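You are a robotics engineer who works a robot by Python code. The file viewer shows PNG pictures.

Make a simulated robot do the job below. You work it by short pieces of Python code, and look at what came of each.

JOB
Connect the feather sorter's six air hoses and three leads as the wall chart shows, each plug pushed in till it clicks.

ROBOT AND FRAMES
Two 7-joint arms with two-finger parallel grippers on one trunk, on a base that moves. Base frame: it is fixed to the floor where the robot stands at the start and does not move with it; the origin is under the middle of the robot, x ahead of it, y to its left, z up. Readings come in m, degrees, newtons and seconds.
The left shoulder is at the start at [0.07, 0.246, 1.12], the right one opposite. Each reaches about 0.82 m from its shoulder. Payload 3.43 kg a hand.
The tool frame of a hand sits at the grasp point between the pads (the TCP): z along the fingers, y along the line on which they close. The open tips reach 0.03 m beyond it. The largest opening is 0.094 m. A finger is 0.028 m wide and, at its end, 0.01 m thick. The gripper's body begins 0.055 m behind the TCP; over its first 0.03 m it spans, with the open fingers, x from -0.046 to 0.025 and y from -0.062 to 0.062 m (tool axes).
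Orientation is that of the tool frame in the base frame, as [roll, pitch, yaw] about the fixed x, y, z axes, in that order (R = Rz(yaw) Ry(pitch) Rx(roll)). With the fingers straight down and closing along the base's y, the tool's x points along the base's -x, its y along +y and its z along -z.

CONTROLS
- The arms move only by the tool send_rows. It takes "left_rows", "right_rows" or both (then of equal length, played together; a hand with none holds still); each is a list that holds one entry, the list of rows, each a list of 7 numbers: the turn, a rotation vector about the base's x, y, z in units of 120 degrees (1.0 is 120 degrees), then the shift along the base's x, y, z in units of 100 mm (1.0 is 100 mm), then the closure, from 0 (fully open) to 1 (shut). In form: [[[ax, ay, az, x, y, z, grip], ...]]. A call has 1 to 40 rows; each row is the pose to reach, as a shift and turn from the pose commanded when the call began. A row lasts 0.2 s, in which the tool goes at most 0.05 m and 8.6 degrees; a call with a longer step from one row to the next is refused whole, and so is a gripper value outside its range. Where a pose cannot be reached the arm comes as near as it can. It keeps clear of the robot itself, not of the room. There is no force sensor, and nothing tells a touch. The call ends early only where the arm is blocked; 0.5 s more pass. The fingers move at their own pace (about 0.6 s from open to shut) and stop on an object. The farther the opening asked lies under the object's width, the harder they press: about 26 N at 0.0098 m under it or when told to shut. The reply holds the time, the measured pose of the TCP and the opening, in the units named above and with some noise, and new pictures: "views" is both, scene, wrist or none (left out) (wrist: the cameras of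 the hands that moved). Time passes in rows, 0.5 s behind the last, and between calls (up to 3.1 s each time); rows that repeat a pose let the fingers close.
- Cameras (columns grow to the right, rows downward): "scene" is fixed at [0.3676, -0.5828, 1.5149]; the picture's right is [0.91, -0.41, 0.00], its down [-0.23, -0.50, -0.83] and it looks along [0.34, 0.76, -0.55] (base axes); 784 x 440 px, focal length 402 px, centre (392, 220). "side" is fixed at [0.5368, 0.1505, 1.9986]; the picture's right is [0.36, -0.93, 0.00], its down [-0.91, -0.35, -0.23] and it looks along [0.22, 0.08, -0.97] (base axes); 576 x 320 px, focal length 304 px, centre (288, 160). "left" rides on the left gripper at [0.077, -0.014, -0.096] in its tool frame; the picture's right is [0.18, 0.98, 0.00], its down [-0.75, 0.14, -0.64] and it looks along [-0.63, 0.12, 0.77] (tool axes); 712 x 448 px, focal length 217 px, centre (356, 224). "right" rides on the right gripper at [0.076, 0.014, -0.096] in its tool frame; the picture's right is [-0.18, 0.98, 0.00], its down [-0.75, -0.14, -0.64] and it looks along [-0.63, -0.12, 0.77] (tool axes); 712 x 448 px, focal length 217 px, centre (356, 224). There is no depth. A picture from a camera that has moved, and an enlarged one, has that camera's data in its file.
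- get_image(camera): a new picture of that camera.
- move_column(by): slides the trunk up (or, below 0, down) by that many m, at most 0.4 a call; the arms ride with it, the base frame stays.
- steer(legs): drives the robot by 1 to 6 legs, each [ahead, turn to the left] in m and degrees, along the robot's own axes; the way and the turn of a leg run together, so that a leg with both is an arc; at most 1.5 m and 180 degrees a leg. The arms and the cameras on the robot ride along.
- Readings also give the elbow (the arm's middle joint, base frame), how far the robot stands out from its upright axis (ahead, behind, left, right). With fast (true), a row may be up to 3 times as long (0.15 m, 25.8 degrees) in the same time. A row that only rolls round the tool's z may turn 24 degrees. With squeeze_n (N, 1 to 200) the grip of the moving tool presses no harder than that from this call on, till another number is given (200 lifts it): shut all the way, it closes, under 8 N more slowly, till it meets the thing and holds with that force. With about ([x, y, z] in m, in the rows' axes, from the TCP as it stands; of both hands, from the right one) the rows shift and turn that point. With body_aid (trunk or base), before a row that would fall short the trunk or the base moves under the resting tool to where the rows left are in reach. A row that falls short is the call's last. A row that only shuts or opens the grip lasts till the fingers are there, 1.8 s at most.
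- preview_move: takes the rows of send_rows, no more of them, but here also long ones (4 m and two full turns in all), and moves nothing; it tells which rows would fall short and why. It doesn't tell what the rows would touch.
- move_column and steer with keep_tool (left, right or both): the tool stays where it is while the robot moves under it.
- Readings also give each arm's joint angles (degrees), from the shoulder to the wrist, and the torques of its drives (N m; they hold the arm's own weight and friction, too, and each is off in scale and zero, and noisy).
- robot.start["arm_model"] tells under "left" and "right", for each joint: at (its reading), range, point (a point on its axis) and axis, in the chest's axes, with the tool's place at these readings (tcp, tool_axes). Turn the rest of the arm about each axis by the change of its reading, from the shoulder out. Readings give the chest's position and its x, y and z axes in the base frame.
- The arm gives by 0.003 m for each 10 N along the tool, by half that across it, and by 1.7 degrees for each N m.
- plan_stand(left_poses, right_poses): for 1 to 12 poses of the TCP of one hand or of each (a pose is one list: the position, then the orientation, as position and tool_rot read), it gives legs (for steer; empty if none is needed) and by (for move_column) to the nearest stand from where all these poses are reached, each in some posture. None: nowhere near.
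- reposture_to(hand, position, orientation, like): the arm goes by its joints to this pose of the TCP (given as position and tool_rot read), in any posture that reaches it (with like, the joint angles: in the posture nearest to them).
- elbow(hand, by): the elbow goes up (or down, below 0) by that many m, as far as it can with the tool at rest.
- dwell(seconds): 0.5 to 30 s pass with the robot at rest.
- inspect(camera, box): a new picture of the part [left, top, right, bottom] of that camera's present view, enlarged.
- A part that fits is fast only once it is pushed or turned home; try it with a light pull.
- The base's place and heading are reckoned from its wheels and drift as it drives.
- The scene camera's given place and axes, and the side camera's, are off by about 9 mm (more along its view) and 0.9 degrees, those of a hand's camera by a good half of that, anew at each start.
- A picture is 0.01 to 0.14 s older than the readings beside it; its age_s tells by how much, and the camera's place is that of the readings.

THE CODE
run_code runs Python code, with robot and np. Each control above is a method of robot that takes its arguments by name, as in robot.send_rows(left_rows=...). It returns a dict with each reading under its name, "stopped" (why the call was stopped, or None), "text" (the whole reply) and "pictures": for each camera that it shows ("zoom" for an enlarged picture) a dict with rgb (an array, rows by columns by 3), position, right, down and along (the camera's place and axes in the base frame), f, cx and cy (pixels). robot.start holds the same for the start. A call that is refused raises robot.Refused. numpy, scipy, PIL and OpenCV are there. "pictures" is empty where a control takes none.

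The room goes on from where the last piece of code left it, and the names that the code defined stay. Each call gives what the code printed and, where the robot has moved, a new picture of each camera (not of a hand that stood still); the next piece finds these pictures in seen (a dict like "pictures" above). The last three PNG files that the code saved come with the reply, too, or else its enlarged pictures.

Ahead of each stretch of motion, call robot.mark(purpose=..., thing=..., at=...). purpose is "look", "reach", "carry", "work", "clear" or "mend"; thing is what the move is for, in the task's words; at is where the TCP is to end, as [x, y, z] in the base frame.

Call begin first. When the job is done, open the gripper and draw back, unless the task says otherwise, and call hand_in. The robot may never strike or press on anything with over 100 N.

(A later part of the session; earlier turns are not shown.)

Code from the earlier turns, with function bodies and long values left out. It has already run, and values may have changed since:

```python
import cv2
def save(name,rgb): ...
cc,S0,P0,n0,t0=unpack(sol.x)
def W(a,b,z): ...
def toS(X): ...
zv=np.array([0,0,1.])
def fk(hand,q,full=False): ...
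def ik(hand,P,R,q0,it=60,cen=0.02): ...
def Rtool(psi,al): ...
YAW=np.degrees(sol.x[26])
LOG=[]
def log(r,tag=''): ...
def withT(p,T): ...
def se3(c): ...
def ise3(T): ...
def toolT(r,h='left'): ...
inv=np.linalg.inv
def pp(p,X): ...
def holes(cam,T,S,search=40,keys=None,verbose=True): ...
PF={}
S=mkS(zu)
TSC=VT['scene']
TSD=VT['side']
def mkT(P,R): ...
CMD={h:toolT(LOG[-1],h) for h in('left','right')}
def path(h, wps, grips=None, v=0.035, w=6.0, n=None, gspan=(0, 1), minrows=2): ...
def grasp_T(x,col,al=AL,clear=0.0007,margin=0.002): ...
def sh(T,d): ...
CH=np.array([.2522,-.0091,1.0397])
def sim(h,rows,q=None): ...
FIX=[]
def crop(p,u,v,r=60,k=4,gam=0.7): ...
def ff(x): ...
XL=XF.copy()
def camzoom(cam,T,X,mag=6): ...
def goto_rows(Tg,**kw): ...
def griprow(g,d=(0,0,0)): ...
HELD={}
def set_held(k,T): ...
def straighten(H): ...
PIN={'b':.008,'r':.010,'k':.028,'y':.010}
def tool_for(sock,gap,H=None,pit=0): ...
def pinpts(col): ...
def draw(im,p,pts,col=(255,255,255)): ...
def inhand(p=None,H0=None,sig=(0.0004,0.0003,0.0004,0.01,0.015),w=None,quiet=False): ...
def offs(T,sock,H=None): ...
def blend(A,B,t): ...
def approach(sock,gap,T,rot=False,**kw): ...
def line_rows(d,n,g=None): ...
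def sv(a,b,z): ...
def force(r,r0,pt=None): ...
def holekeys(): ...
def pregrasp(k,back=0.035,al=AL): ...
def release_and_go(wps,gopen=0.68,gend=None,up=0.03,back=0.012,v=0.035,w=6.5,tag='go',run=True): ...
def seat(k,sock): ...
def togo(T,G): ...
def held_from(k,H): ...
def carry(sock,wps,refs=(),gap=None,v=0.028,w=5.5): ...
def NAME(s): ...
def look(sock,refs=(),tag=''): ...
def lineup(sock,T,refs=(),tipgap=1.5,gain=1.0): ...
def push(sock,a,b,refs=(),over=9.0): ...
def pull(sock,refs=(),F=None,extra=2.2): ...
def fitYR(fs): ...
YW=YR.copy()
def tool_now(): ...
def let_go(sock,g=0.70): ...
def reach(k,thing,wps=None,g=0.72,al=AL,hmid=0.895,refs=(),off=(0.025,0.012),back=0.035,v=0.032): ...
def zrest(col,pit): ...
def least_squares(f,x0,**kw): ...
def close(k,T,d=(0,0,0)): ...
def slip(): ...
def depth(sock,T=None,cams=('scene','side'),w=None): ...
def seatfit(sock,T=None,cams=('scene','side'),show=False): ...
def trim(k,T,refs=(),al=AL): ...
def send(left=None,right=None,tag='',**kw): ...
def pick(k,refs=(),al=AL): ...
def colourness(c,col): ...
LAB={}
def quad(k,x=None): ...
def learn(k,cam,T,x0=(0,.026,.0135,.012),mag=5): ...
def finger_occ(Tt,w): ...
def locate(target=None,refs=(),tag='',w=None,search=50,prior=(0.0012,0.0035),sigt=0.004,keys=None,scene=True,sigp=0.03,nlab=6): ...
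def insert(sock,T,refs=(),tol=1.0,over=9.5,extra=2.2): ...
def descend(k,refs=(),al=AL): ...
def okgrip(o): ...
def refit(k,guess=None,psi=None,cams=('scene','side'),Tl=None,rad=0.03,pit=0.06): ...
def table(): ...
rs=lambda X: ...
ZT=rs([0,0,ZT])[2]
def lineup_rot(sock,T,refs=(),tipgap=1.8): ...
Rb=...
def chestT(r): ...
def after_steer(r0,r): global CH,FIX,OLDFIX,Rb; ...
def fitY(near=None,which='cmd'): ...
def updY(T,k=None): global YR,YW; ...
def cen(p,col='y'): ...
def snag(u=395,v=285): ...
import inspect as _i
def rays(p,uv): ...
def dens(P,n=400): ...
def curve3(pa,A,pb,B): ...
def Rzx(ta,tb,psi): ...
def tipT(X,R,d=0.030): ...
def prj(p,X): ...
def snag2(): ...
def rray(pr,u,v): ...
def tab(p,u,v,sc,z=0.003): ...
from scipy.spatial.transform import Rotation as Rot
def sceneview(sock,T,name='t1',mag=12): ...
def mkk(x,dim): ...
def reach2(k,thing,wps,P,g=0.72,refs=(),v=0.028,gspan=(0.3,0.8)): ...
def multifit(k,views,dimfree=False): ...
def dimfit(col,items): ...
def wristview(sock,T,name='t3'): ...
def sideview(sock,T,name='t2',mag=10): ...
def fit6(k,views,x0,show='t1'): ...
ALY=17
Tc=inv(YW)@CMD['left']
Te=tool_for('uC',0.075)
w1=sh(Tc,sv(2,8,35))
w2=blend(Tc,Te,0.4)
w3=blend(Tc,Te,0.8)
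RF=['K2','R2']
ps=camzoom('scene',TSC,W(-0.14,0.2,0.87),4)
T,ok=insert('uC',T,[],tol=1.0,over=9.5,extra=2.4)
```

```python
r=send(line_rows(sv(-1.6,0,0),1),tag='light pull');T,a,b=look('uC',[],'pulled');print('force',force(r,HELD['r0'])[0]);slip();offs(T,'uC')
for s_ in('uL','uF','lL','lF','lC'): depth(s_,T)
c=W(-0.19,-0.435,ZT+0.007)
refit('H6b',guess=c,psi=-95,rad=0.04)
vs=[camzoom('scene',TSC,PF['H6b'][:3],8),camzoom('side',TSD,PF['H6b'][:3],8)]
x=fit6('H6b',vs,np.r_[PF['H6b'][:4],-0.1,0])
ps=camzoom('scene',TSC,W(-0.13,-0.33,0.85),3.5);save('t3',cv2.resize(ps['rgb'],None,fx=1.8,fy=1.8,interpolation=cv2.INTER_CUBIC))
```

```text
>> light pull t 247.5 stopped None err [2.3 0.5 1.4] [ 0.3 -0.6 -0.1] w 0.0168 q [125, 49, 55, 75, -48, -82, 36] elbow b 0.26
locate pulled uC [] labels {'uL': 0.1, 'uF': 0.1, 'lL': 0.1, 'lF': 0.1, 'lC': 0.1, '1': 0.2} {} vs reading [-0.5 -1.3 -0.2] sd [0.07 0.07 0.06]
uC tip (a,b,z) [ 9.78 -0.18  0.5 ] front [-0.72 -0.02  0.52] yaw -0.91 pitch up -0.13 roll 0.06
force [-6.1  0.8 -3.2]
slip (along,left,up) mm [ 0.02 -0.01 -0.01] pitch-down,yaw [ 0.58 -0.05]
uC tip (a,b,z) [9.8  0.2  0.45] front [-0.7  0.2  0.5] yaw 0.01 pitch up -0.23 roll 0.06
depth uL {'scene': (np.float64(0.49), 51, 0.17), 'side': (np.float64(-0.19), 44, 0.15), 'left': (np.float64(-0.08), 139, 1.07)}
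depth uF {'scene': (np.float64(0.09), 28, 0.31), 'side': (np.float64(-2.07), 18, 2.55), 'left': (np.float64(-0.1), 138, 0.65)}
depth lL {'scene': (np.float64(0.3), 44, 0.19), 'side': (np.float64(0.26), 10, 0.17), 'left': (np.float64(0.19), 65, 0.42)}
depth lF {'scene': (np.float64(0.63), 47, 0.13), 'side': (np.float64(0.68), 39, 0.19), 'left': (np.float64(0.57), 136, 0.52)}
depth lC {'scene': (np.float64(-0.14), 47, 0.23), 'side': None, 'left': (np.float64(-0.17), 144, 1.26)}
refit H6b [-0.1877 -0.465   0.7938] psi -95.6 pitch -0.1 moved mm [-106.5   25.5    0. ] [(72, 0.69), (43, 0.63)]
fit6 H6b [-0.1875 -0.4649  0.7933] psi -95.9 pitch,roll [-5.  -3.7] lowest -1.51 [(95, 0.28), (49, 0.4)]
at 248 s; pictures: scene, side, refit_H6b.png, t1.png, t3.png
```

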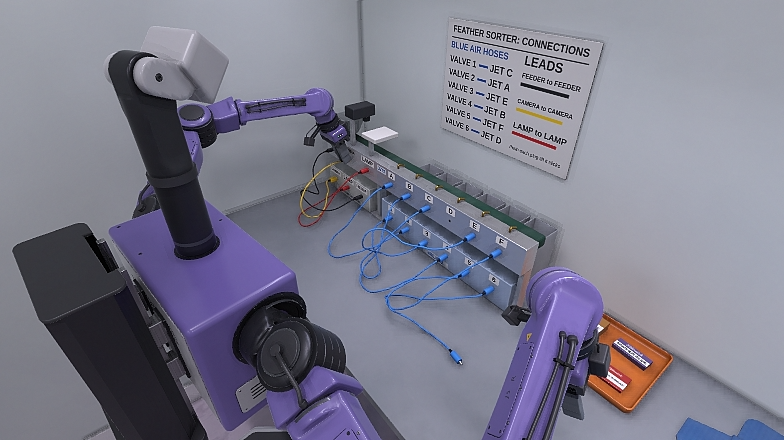

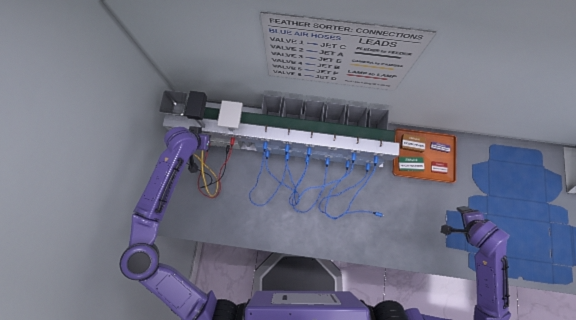

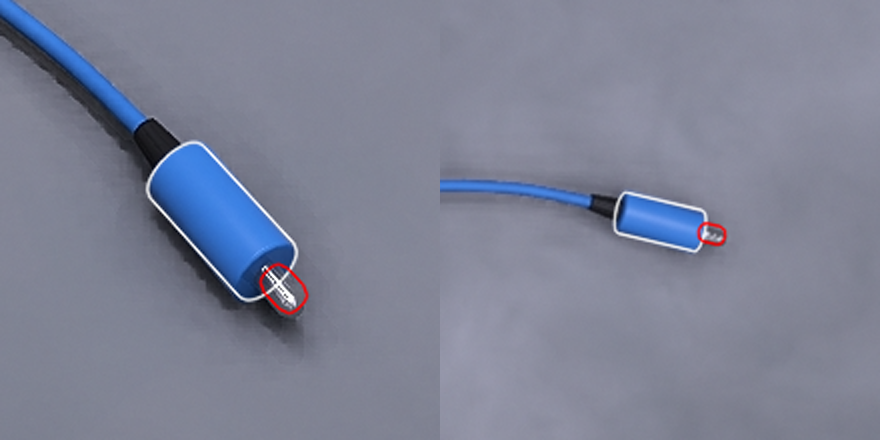

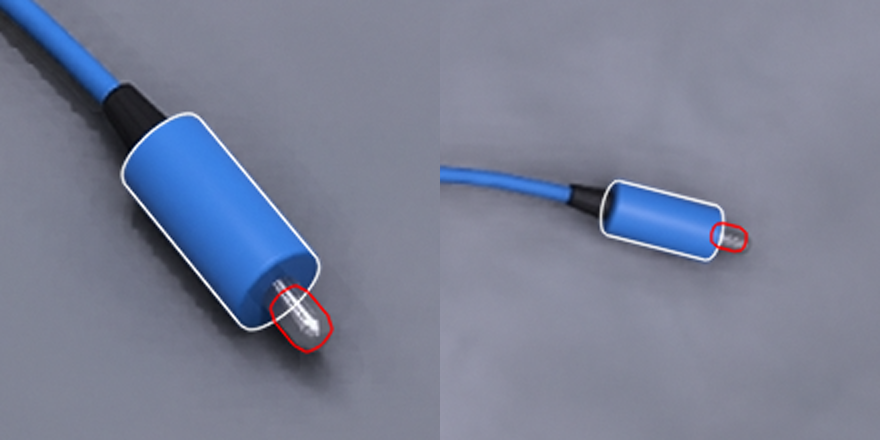

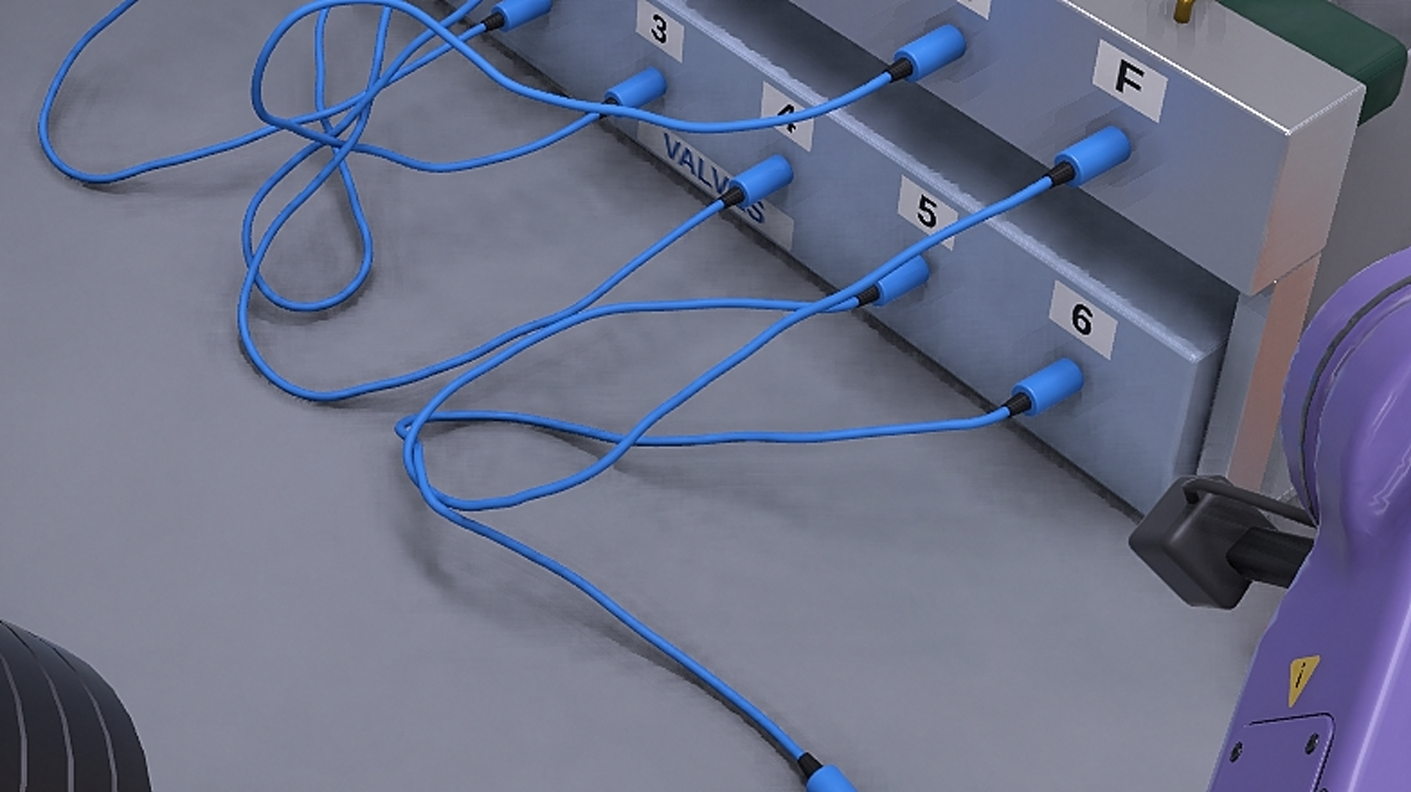

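```python
def gallery(socks,name='t1',cams=('scene','side')):
    rows=[]
    for cm in cams:
        row=[]
        for s_ in socks:
            p_=camzoom(cm,{'scene':TSC,'side':TSD}[cm],S[s_]-n0*0.008,6);u,v=pp(p_,S[s_]-n0*0.008)[0]
            r_=60 if cm=='scene' else 36;u,v=int(round(u)),int(round(v));im=p_['rgb'][max(v-r_,0):v+r_,max(u-r_,0):u+r_]
            im=cv2.resize(im,(300,300),interpolation=cv2.INTER_CUBIC).copy();cv2.putText(im,s_,(5,25),0,0.9,(255,255,0),2);row.append(im)
        rows.append(np.hstack(row))
    save(name,np.vstack(rows))
gallery(['4','5','6','E','F'])
for s_ in '123456ABCEF': depth(s_)
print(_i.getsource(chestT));print(LOG[-1].keys());print(robot.get_image(camera='side')['text'][:50]);print(LOG[-1]['text'])
```

```text
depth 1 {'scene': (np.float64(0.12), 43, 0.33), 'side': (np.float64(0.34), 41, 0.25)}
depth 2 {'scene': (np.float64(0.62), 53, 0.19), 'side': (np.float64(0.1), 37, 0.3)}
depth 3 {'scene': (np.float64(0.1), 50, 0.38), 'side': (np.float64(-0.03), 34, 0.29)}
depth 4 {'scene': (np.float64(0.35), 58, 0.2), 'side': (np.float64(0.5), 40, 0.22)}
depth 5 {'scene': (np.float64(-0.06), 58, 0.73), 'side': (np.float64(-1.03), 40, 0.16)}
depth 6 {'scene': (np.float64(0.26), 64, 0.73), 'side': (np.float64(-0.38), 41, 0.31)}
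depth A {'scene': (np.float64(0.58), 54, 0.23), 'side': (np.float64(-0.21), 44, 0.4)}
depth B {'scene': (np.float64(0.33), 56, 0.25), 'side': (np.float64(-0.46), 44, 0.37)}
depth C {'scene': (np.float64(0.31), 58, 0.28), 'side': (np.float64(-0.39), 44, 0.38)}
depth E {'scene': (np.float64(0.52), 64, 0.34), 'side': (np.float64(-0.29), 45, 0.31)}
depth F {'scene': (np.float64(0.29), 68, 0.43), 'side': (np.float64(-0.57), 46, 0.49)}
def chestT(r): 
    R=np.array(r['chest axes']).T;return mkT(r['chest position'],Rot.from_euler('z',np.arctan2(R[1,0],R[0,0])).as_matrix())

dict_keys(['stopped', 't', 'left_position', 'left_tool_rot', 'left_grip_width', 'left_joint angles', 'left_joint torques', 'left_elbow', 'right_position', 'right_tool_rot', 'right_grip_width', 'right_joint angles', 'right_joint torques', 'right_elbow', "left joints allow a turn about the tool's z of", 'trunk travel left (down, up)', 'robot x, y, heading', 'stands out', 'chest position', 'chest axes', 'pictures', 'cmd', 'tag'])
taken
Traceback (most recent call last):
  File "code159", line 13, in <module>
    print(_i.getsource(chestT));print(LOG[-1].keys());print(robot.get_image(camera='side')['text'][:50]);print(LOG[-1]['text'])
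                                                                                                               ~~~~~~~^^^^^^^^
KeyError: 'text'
at 248 s; pictures: t1.png
```

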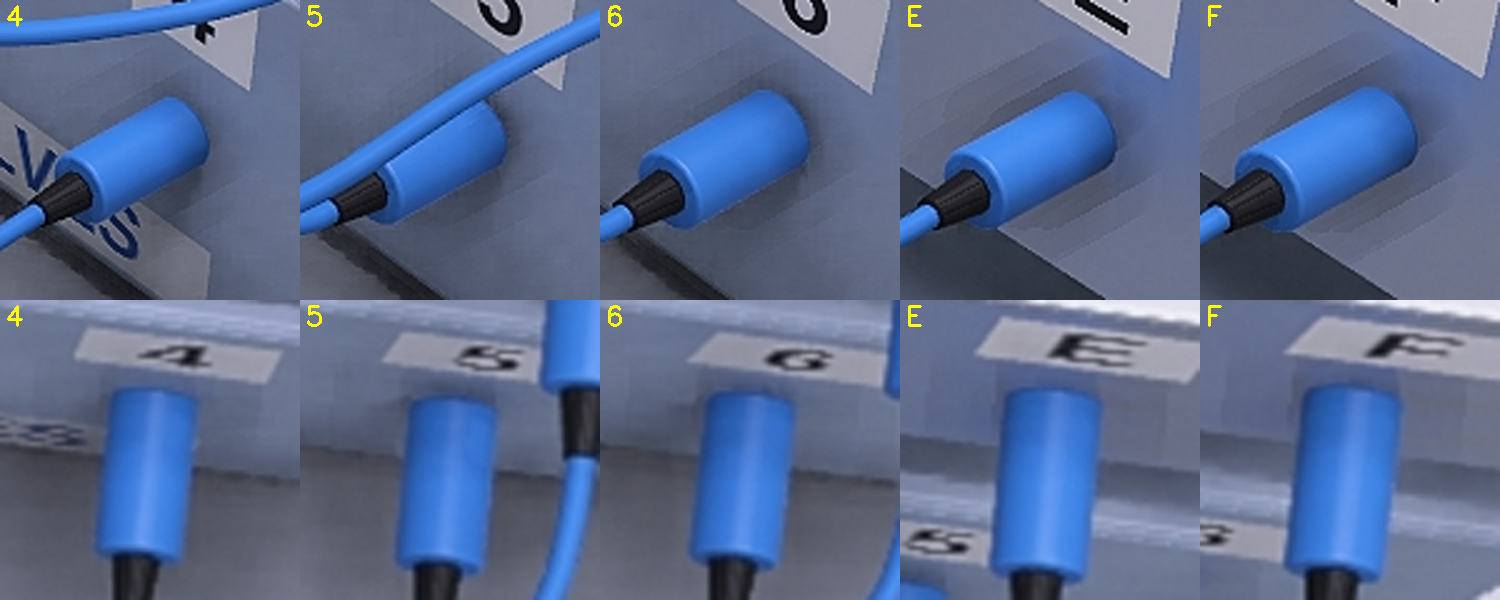

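```python
print({k:LOG[-1][k] for k in('robot x, y, heading','stands out','chest position','trunk travel left (down, up)')})
def regrip(sock,th=50,margin=0.003,low=0.004,psi=0):
    R=Rtool(YAW+psi,th);t=np.radians(th);tipc=S[sock]-n0*(margin+0.014*np.cos(t))-zv*low
    return mkT(tipc-R[:,2]*0.03,R)
G6=grasp_T(PF['H6b'],'b',18,clear=0.0005,margin=0.0025)
GD=mkT(S['D']-n0*0.0267+zv*0.028,Rtool(YAW,22))
bx,by,bh=LOG[-1]['robot x, y, heading'];BC=np.array([bx,by,0])
def stand(dh,dx=0,dz=0):
    Rz_=Rot.from_euler('z',dh,degrees=True).as_matrix();R2=Rz_@Rb;return R2,BC+Rz_@(CH-BC)+R2[:,0]*dx+zv*dz,Rz_
def chain(R2,C2,Ts,q,n=8):
    out=[]
    for A_,B_ in zip(Ts[:-1],Ts[1:]):
        em=0
        for s_ in np.arange(1,n+1)/n:
            T_=YW@blend(A_,B_,s_);q,e=ik('left',R2.T@(T_[:3,3]-C2),R2.T@T_[:3,:3],q,8,cen=0.005);em=max(em,e)
        P_,R_,pts,axs=fk('left',q,True);out.append((q.round(0).astype(int).tolist(),round(em*1000),toS(R2@pts[3]+C2).round(2).tolist()))
    return out
RET=mkT(W(-0.25,0.07,1.06),Rtool(YAW+15,35))
q0=sim('left',path('left',[YW@RET]))[-1];print(q0.round(0))
for dh in(-15,-26,-35):
    R2,C2,Rz_=stand(dh);D_=mkT(BC-Rz_@BC,Rz_);R0=inv(YW)@D_@YW@RET
    print('turn',dh,'hand at',toS(R0[:3,3]).round(2),'shoulder',toS(R2@fk('left',q0[:7],True)[2][1]+C2).round(2))
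    up=lambda T_:sh(T_,-T_[:3,2]*0.08)
    for l in chain(R2,C2,[R0,up(regrip('5')),regrip('5'),regrip('6'),up(regrip('6')),up(G6),G6,up(G6),GD],q0[:7]): print('  ',l)
def aspose(T_): T_=YW@T_;return np.r_[T_[:3,3],Rot.from_matrix(T_[:3,:3]).as_euler('xyz',degrees=True)].tolist()
print(robot.plan_stand(left_poses=[aspose(T_) for T_ in(regrip('5'),regrip('6'),G6,GD)])['text'])
```

```text
{'robot x, y, heading': [0.2483, -0.009, 20.8], 'stands out': [0.668, 0.272, 0.524, 0.591], 'chest position': [0.2527, -0.0099, 1.0416], 'trunk travel left (down, up)': [-0.62, 0.22]}
[ 156.   70.   60.  138.  -53. -104.  104.    0.]
turn -15 hand at [-0.19 -0.04  1.06] shoulder [-0.51  0.01  1.04]
   ([119, 5, 61, 103, -92, -87, 139], 0, [-0.25, -0.03, 1.17])
   ([108, 4, 59, 90, -102, -80, 132], 0, [-0.23, -0.03, 1.12])
   ([101, -9, 65, 71, -100, -83, 126], 0, [-0.24, -0.1, 1.08])
   ([108, -6, 71, 85, -92, -96, 135], 0, [-0.25, -0.09, 1.12])
   ([96, 2, 88, 80, -56, -85, 14], 0, [-0.23, -0.05, 1.07])
   ([90, -3, 82, 74, -63, -76, 10], 0, [-0.23, -0.07, 1.04])
   ([99, 2, 85, 80, -53, -82, 12], 0, [-0.23, -0.05, 1.08])
   ([125, 17, 62, 84, -52, -84, 92], 0, [-0.26, 0.04, 1.19])
turn -26 hand at [-0.16 -0.12  1.06] shoulder [-0.47 -0.01  1.04]
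   ([122, 18, 57, 114, -91, -92, 147], 0, [-0.21, -0.03, 1.18])
   ([112, 18, 54, 103, -102, -85, 140], 0, [-0.19, -0.03, 1.13])
   ([106, 5, 59, 86, -97, -87, 137], 0, [-0.2, -0.1, 1.11])
   ([115, 6, 63, 97, -87, -97, 144], 0, [-0.21, -0.1, 1.15])
   ([101, 19, 82, 94, -56, -80, 20], 0, [-0.18, -0.04, 1.09])
   ([95, 13, 77, 88, -64, -71, 17], 0, [-0.18, -0.07, 1.06])
   ([104, 18, 80, 94, -54, -77, 18], 0, [-0.18, -0.04, 1.1])
   ([131, 34, 56, 98, -54, -86, 99], 0, [-0.23, 0.05, 1.2])
turn -35 hand at [-0.15 -0.2   1.06] shoulder [-0.44 -0.04  1.04]
   ([125, 30, 53, 123, -90, -98, 153], 0, [-0.18, -0.04, 1.18])
   ([115, 32, 50, 113, -103, -91, 146], 0, [-0.16, -0.04, 1.13])
   ([109, 18, 56, 97, -97, -92, 144], 0, [-0.17, -0.11, 1.12])
   ([119, 16, 58, 107, -85, -100, 151], 0, [-0.18, -0.11, 1.16])
   ([106, 32, 77, 104, -57, -76, 24], 0, [-0.15, -0.04, 1.11])
   ([99, 26, 73, 99, -67, -68, 23], 0, [-0.15, -0.08, 1.07])
   ([108, 31, 75, 104, -56, -75, 23], 0, [-0.16, -0.04, 1.11])
   ([136, 49, 53, 107, -57, -93, 106], 0, [-0.2, 0.07, 1.18])
legs: [[0.0, -45.0], [0.1061, 0.0], [0.0, 45.0]]
by: 0.0
at 248 s; pictures: scene, side
```

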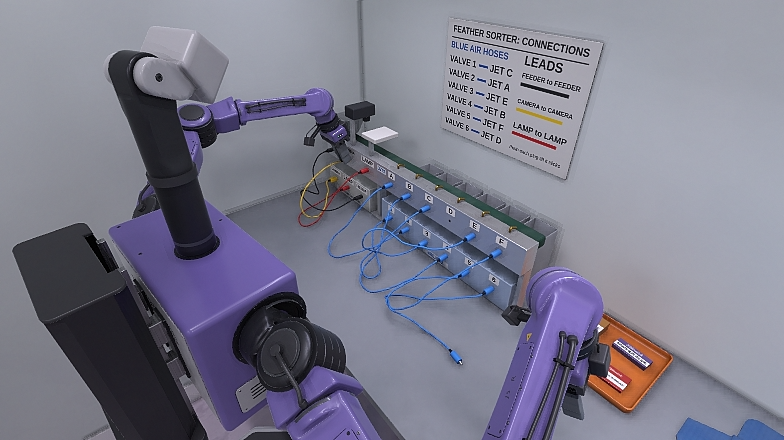

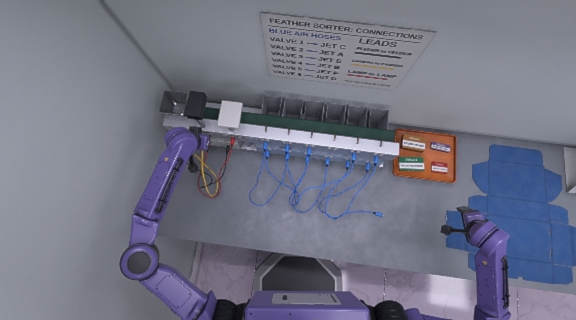

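```python
let_go('uC',0.66)
Tc=inv(YW)@CMD['left'];w2=blend(Tc,RET,0.5);w2[:3,3]=W(-0.13,0.17,1.045)
rows=path('left',[YW@sh(Tc,sv(-14,0,26)),YW@w2,YW@RET],grips=0.72,gspan=(0.4,0.9),v=0.036)
robot.mark(purpose='clear',thing='camera lead plug',at=[float(x) for x in (YW@RET)[:3,3]])
t=robot.preview_move(left_rows=[rows.tolist()])['text'];print(t);assert t.startswith('every')
send(rows,tag='retreat');T=locate(None,[],'retreat')
for s_ in('uC','uL','uF','lL','lF','lC'): depth(s_,T)
gallery(['uF','uC','uL','lC','lL','lF'][:5],'t1');print(toS(LOG[-1]['right_elbow']).round(2))
```

```text
>> open t 248.4 stopped None err [ 0.8 -0.2  1.7] [ 0.2 -0.1 -0.1] w 0.032 q [125, 49, 55, 74, -47, -82, 36] elbow b 0.25
every row is in reach
>> retreat t 250.9 stopped None err [ 1.  -0.9  2.4] [ 0.2 -0.2  0. ] w 0.0266 q [155, 70, 61, 137, -52, -105, 104] elbow b 0.3
locate retreat ['D'] labels {'A': 0.1, 'B': 0.1, 'C': 0.1, '1': 0.1, '2': 0.1, 'lF': 0.1} {} vs reading [-0.4  0.   0.2] sd [0.29 0.59 0.28]
depth uC {'scene': (np.float64(0.01), 51, 0.29), 'side': (np.float64(-1.01), 51, 0.2), 'left': None}
depth uL {'scene': (np.float64(0.5), 51, 0.16), 'side': (np.float64(-0.22), 44, 0.16), 'left': None}
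depth uF {'scene': (np.float64(0.34), 47, 0.18), 'side': (np.float64(3.33), 41, 0.12), 'left': (np.float64(-0.11), 73, 0.29)}
depth lL {'scene': (np.float64(0.31), 44, 0.16), 'side': (np.float64(0.33), 41, 0.14), 'left': (np.float64(0.07), 73, 0.26)}
depth lF {'scene': (np.float64(0.64), 47, 0.12), 'side': (np.float64(0.7), 40, 0.18), 'left': (np.float64(0.57), 76, 0.2)}
depth lC {'scene': (np.float64(-0.12), 47, 0.21), 'side': (np.float64(-0.19), 45, 0.22), 'left': (np.float64(0.1), 65, 0.19)}
[-0.53 -0.75  1.  ]
at 251 s; pictures: scene, left, side, t1.png
```

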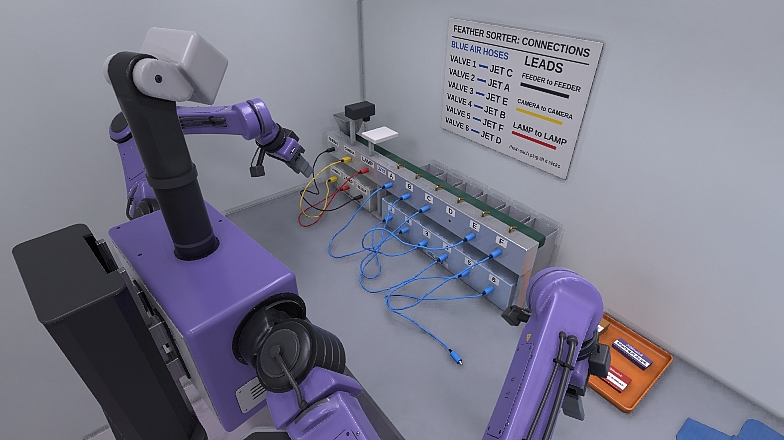

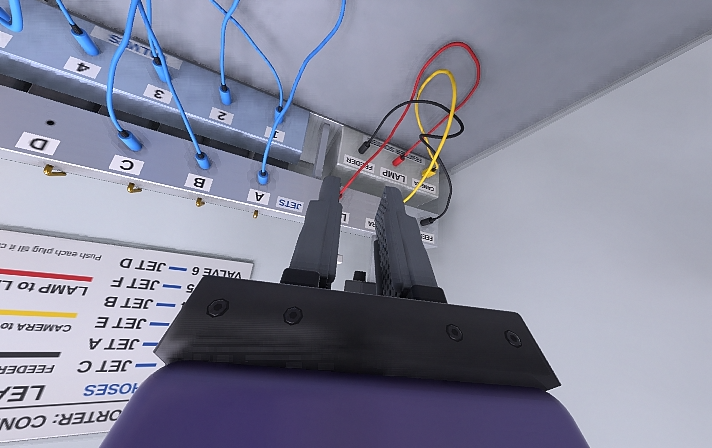

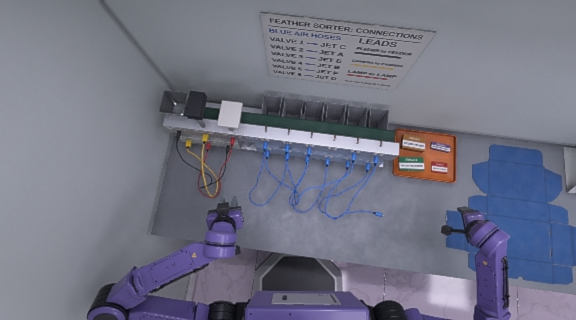

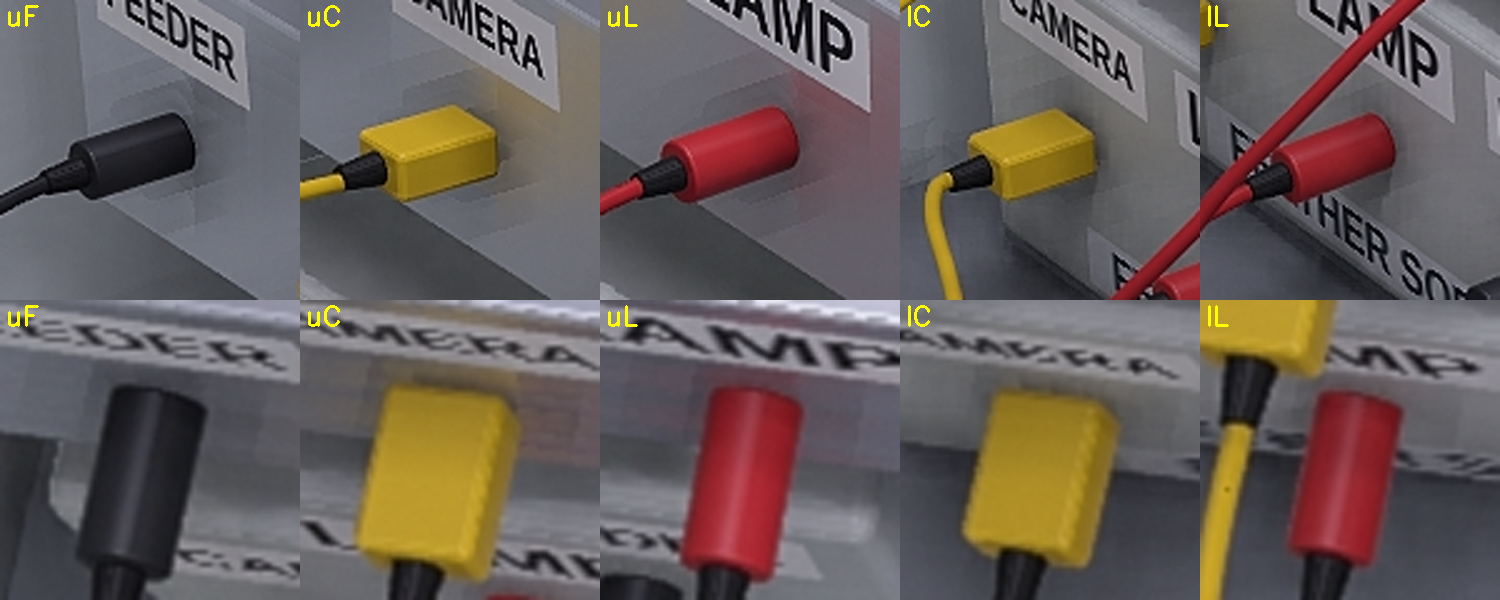

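```python
robot.mark(purpose='reach',thing='air hose plug in valve 5',at=[float(x) for x in (YW@regrip('5'))[:3,3]])
r0=LOG[-1];r=log(robot.steer(legs=[[0.0,-28.0]]),'steer');print(r['stopped'],r['robot x, y, heading'],r['chest position'])
after_steer(r0,r);r['cmd']=CMD['left'].copy()
T0=tool_now()@XL;print(toS(tool_now()[:3,3]))
o=holes('left',T0,S,110,holekeys());print(o.keys())
pl=withT(robot.get_image(camera='left')['pictures']['left'],T0);im=pl['rgb'].copy()
for k in LAB:
    if (S[k]-T0[:3,3])@T0[:3,2]>0.05: draw(im,pl,quad(k),(255,0,0))
save('t1',cv2.resize(im,None,fx=2,fy=2,interpolation=cv2.INTER_CUBIC))
```

```text
None [0.2512, -0.01, -7.8] [0.2513, -0.0102, 1.0393]
reading - cmd [-0.1561 -1.6969  2.0386]
[-0.1578 -0.1396  1.0619]
left D [28.9 -0.2] 1.15 0.96
dict_keys(['D'])
at 253 s; pictures: scene, right, left, side, t1.png
```

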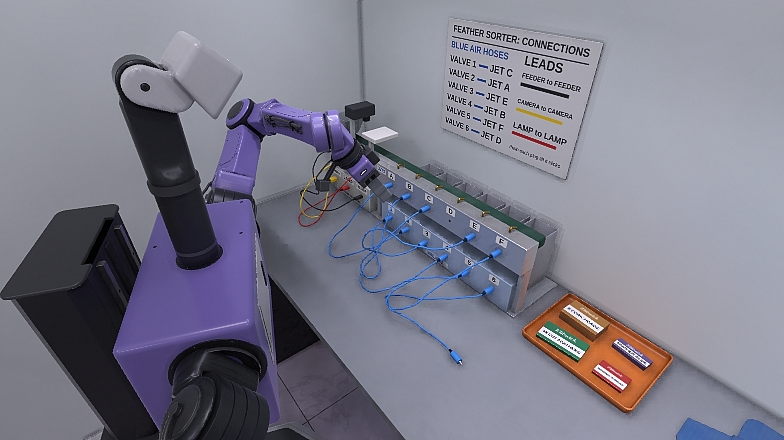

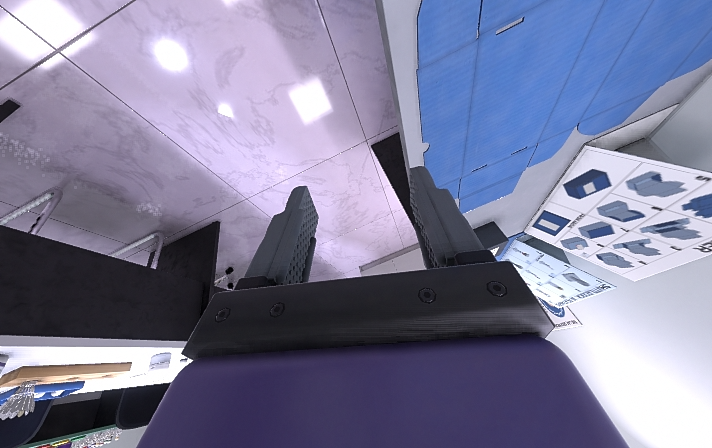

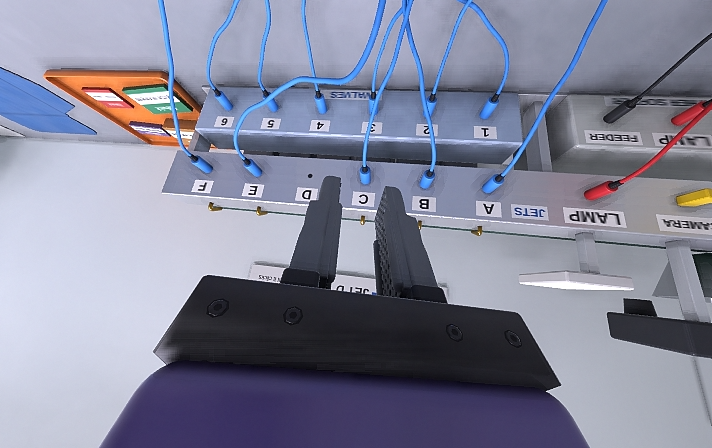

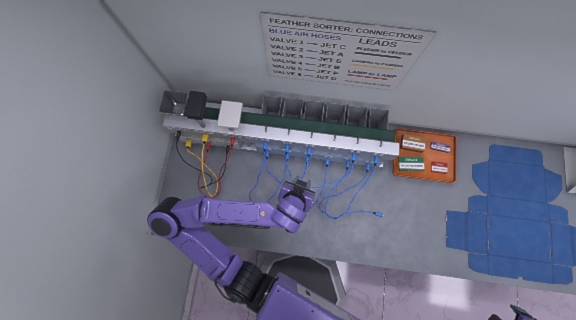

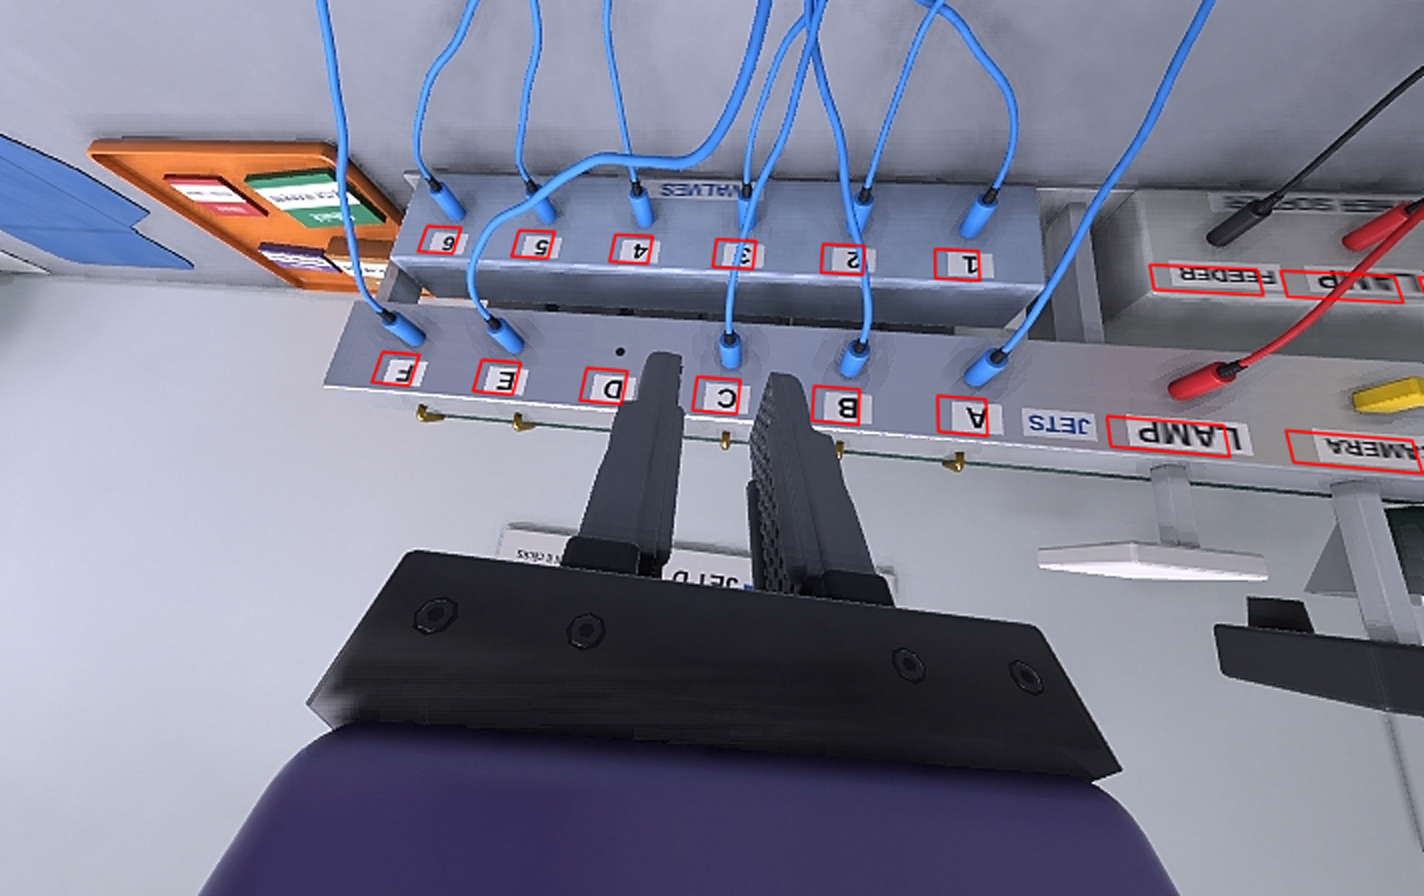

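```python
obs={'6':(448,243),'5':(540,246),'4':(639,250),'1':(970,266),'A':(976,418),'B':(848,408),'C':(726,398),'E':(505,381),'F':(403,372),'uL':(1186,437),'lF':(1225,279)}
def f(x):
    p_=withT(pl,T0@se3(x));return np.concatenate([pp(p_,quad(k).mean(0))[0]-np.array(v)/2 for k,v in obs.items()]+[x[:3]/.02,x[3:]/.03])
s=least_squares(f,np.zeros(6),x_scale=.01);print(s.x.round(4),np.abs(s.fun[:-6]).max())
T1=T0@se3(s.x);YR=toolT(LOG[-1])@inv(T1@inv(XL))
T=locate(None,[],'new stand',prior=(0.003,0.008),nlab=14);T=locate(None,[],'new stand 2',nlab=14);FIX.pop(0);updY(T)
print(ise3(YR).round(4),ise3(YW).round(4),toS(tool_now()[:3,3]))
for s_ in '456EFC': depth(s_,T)
```

```text
[-0.0045 -0.0021  0.003   0.0006 -0.0073  0.0027] 0.6862381273011806
locate new stand ['D'] labels {'C': 0.1, 'B': 0.1, 'A': 0.1, 'E': 0.1, '3': 0.1, '2': 0.1, '4': 0.1, '1': 0.1, 'uL': 0.1, 'F': 0.1, '5': 0.1, '6': 0.1, 'uC': 0.1, 'lF': 0.1} {} vs reading [0.1 0.4 2.6] sd [0.1  0.16 0.07]
locate new stand 2 ['D'] labels {'C': 0.1, 'B': 0.1, 'D': 0.1, 'A': 0.1, 'E': 0.1, '3': 0.1, '2': 0.1, '4': 0.1, '1': 0.1, 'uL': 0.1, 'F': 0.1, '5': 0.1, '6': 0.1, 'uC': 0.1} {} vs reading [-0.  0. -0.] sd [0.12 0.23 0.08]
[ 0.007  -0.0062 -0.0074  0.0001 -0.0006  0.0072] [ 0.006  -0.0051 -0.0086 -0.0011  0.0003  0.0061] [-0.1559 -0.1451  1.0623]
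depth 4 {'scene': (np.float64(0.34), 58, 0.17), 'side': (np.float64(0.5), 40, 0.23), 'left': (np.float64(0.43), 111, 0.47)}
depth 5 {'scene': (np.float64(-0.08), 58, 0.73), 'side': (np.float64(-1.03), 40, 0.14), 'left': (np.float64(-0.15), 92, 0.31)}
depth 6 {'scene': (np.float64(0.26), 64, 0.72), 'side': (np.float64(-0.29), 41, 0.34), 'left': (np.float64(0.33), 121, 0.47)}
depth E {'scene': (np.float64(0.53), 64, 0.33), 'side': (np.float64(-0.29), 45, 0.29), 'left': (np.float64(0.67), 113, 0.59)}
depth F {'scene': (np.float64(0.27), 68, 0.45), 'side': (np.float64(-0.59), 46, 0.45), 'left': (np.float64(0.4), 125, 0.55)}
depth C {'scene': (np.float64(0.31), 58, 0.29), 'side': (np.float64(-0.41), 44, 0.34), 'left': (np.float64(0.7), 100, 0.39)}
at 253 s; pictures: 1851_zoom.png, 1852_zoom.png, 1853_zoom.png
```

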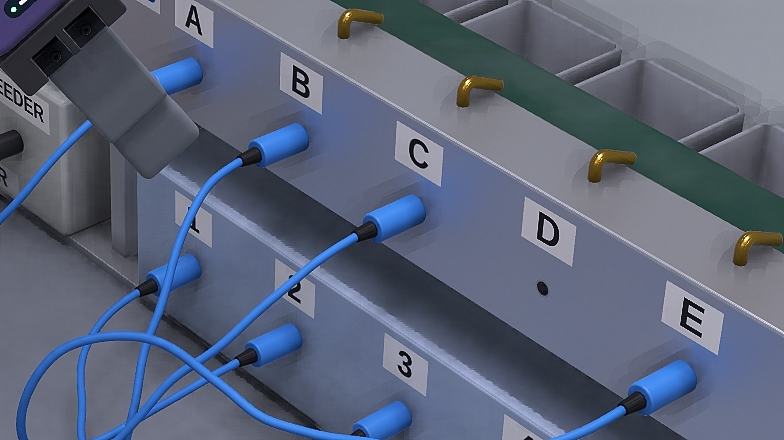

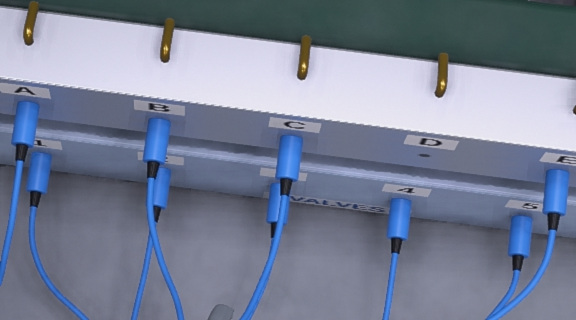

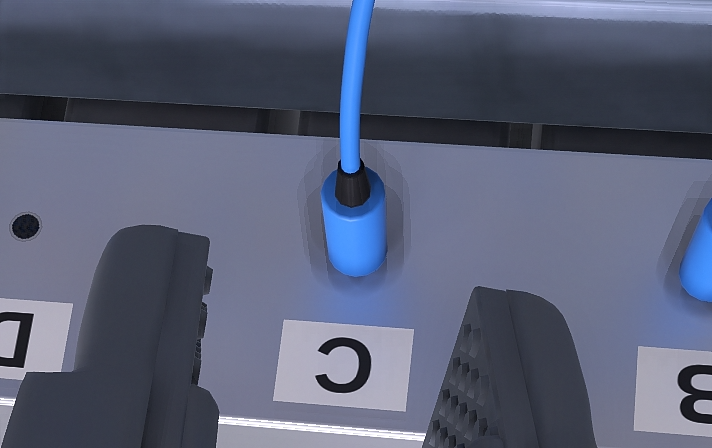

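```python
for s_ in '1456EFC': seatfit(s_,T)
ps=withT(robot.inspect(camera='scene',box=[370,215,520,345])['pictures']['zoom'],TSC);pd=withT(robot.inspect(camera='side',box=[295,150,400,230])['pictures']['zoom'],TSD)
save('t1',cv2.resize(ps['rgb'],None,fx=1.8,fy=1.8,interpolation=cv2.INTER_CUBIC));save('t2',cv2.resize(pd['rgb'],None,fx=2.4,fy=2.4,interpolation=cv2.INTER_CUBIC))
pl=camzoom('left',T,W(-0.07,-0.33,0.88),2.5);save('t3',cv2.resize(pl['rgb'],None,fx=2,fy=2,interpolation=cv2.INTER_CUBIC))
```

```text
seat 1 front (a,b,z) mm [ 0.26 -0.1  -0.01] yaw,pitch up [-0.2  1.6] [('scene', 44, 0.25), ('side', 41, 0.21), ('left', 89, 0.16)]
seat 4 front (a,b,z) mm [ 0.46 -0.06  0.06] yaw,pitch up [-0.3  0.7] [('scene', 58, 0.2), ('side', 40, 0.21), ('left', 74, 0.15)]
seat 5 front (a,b,z) mm [-1.2   0.1   0.62] yaw,pitch up [-1.4 -2.2] [('scene', 57, 0.35), ('side', 40, 0.29), ('left', 62, 0.12)]
seat 6 front (a,b,z) mm [-0.28  0.48  0.31] yaw,pitch up [-1.4 -1.5] [('scene', 64, 0.21), ('side', 41, 0.21), ('left', 79, 0.18)]
seat E front (a,b,z) mm [0.49 0.23 0.27] yaw,pitch up [0.6 1. ] [('scene', 65, 0.2), ('side', 45, 0.41), ('left', 75, 0.15)]
seat F front (a,b,z) mm [0.26 0.5  0.13] yaw,pitch up [-1.1  0.3] [('scene', 68, 0.34), ('side', 46, 0.41), ('left', 83, 0.15)]
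seat C front (a,b,z) mm [0.33 0.03 0.3 ] yaw,pitch up [0.2 1.5] [('scene', 58, 0.18), ('side', 45, 0.57), ('left', 67, 0.24)]
at 253 s; pictures: t1.png, t2.png, t3.png
```

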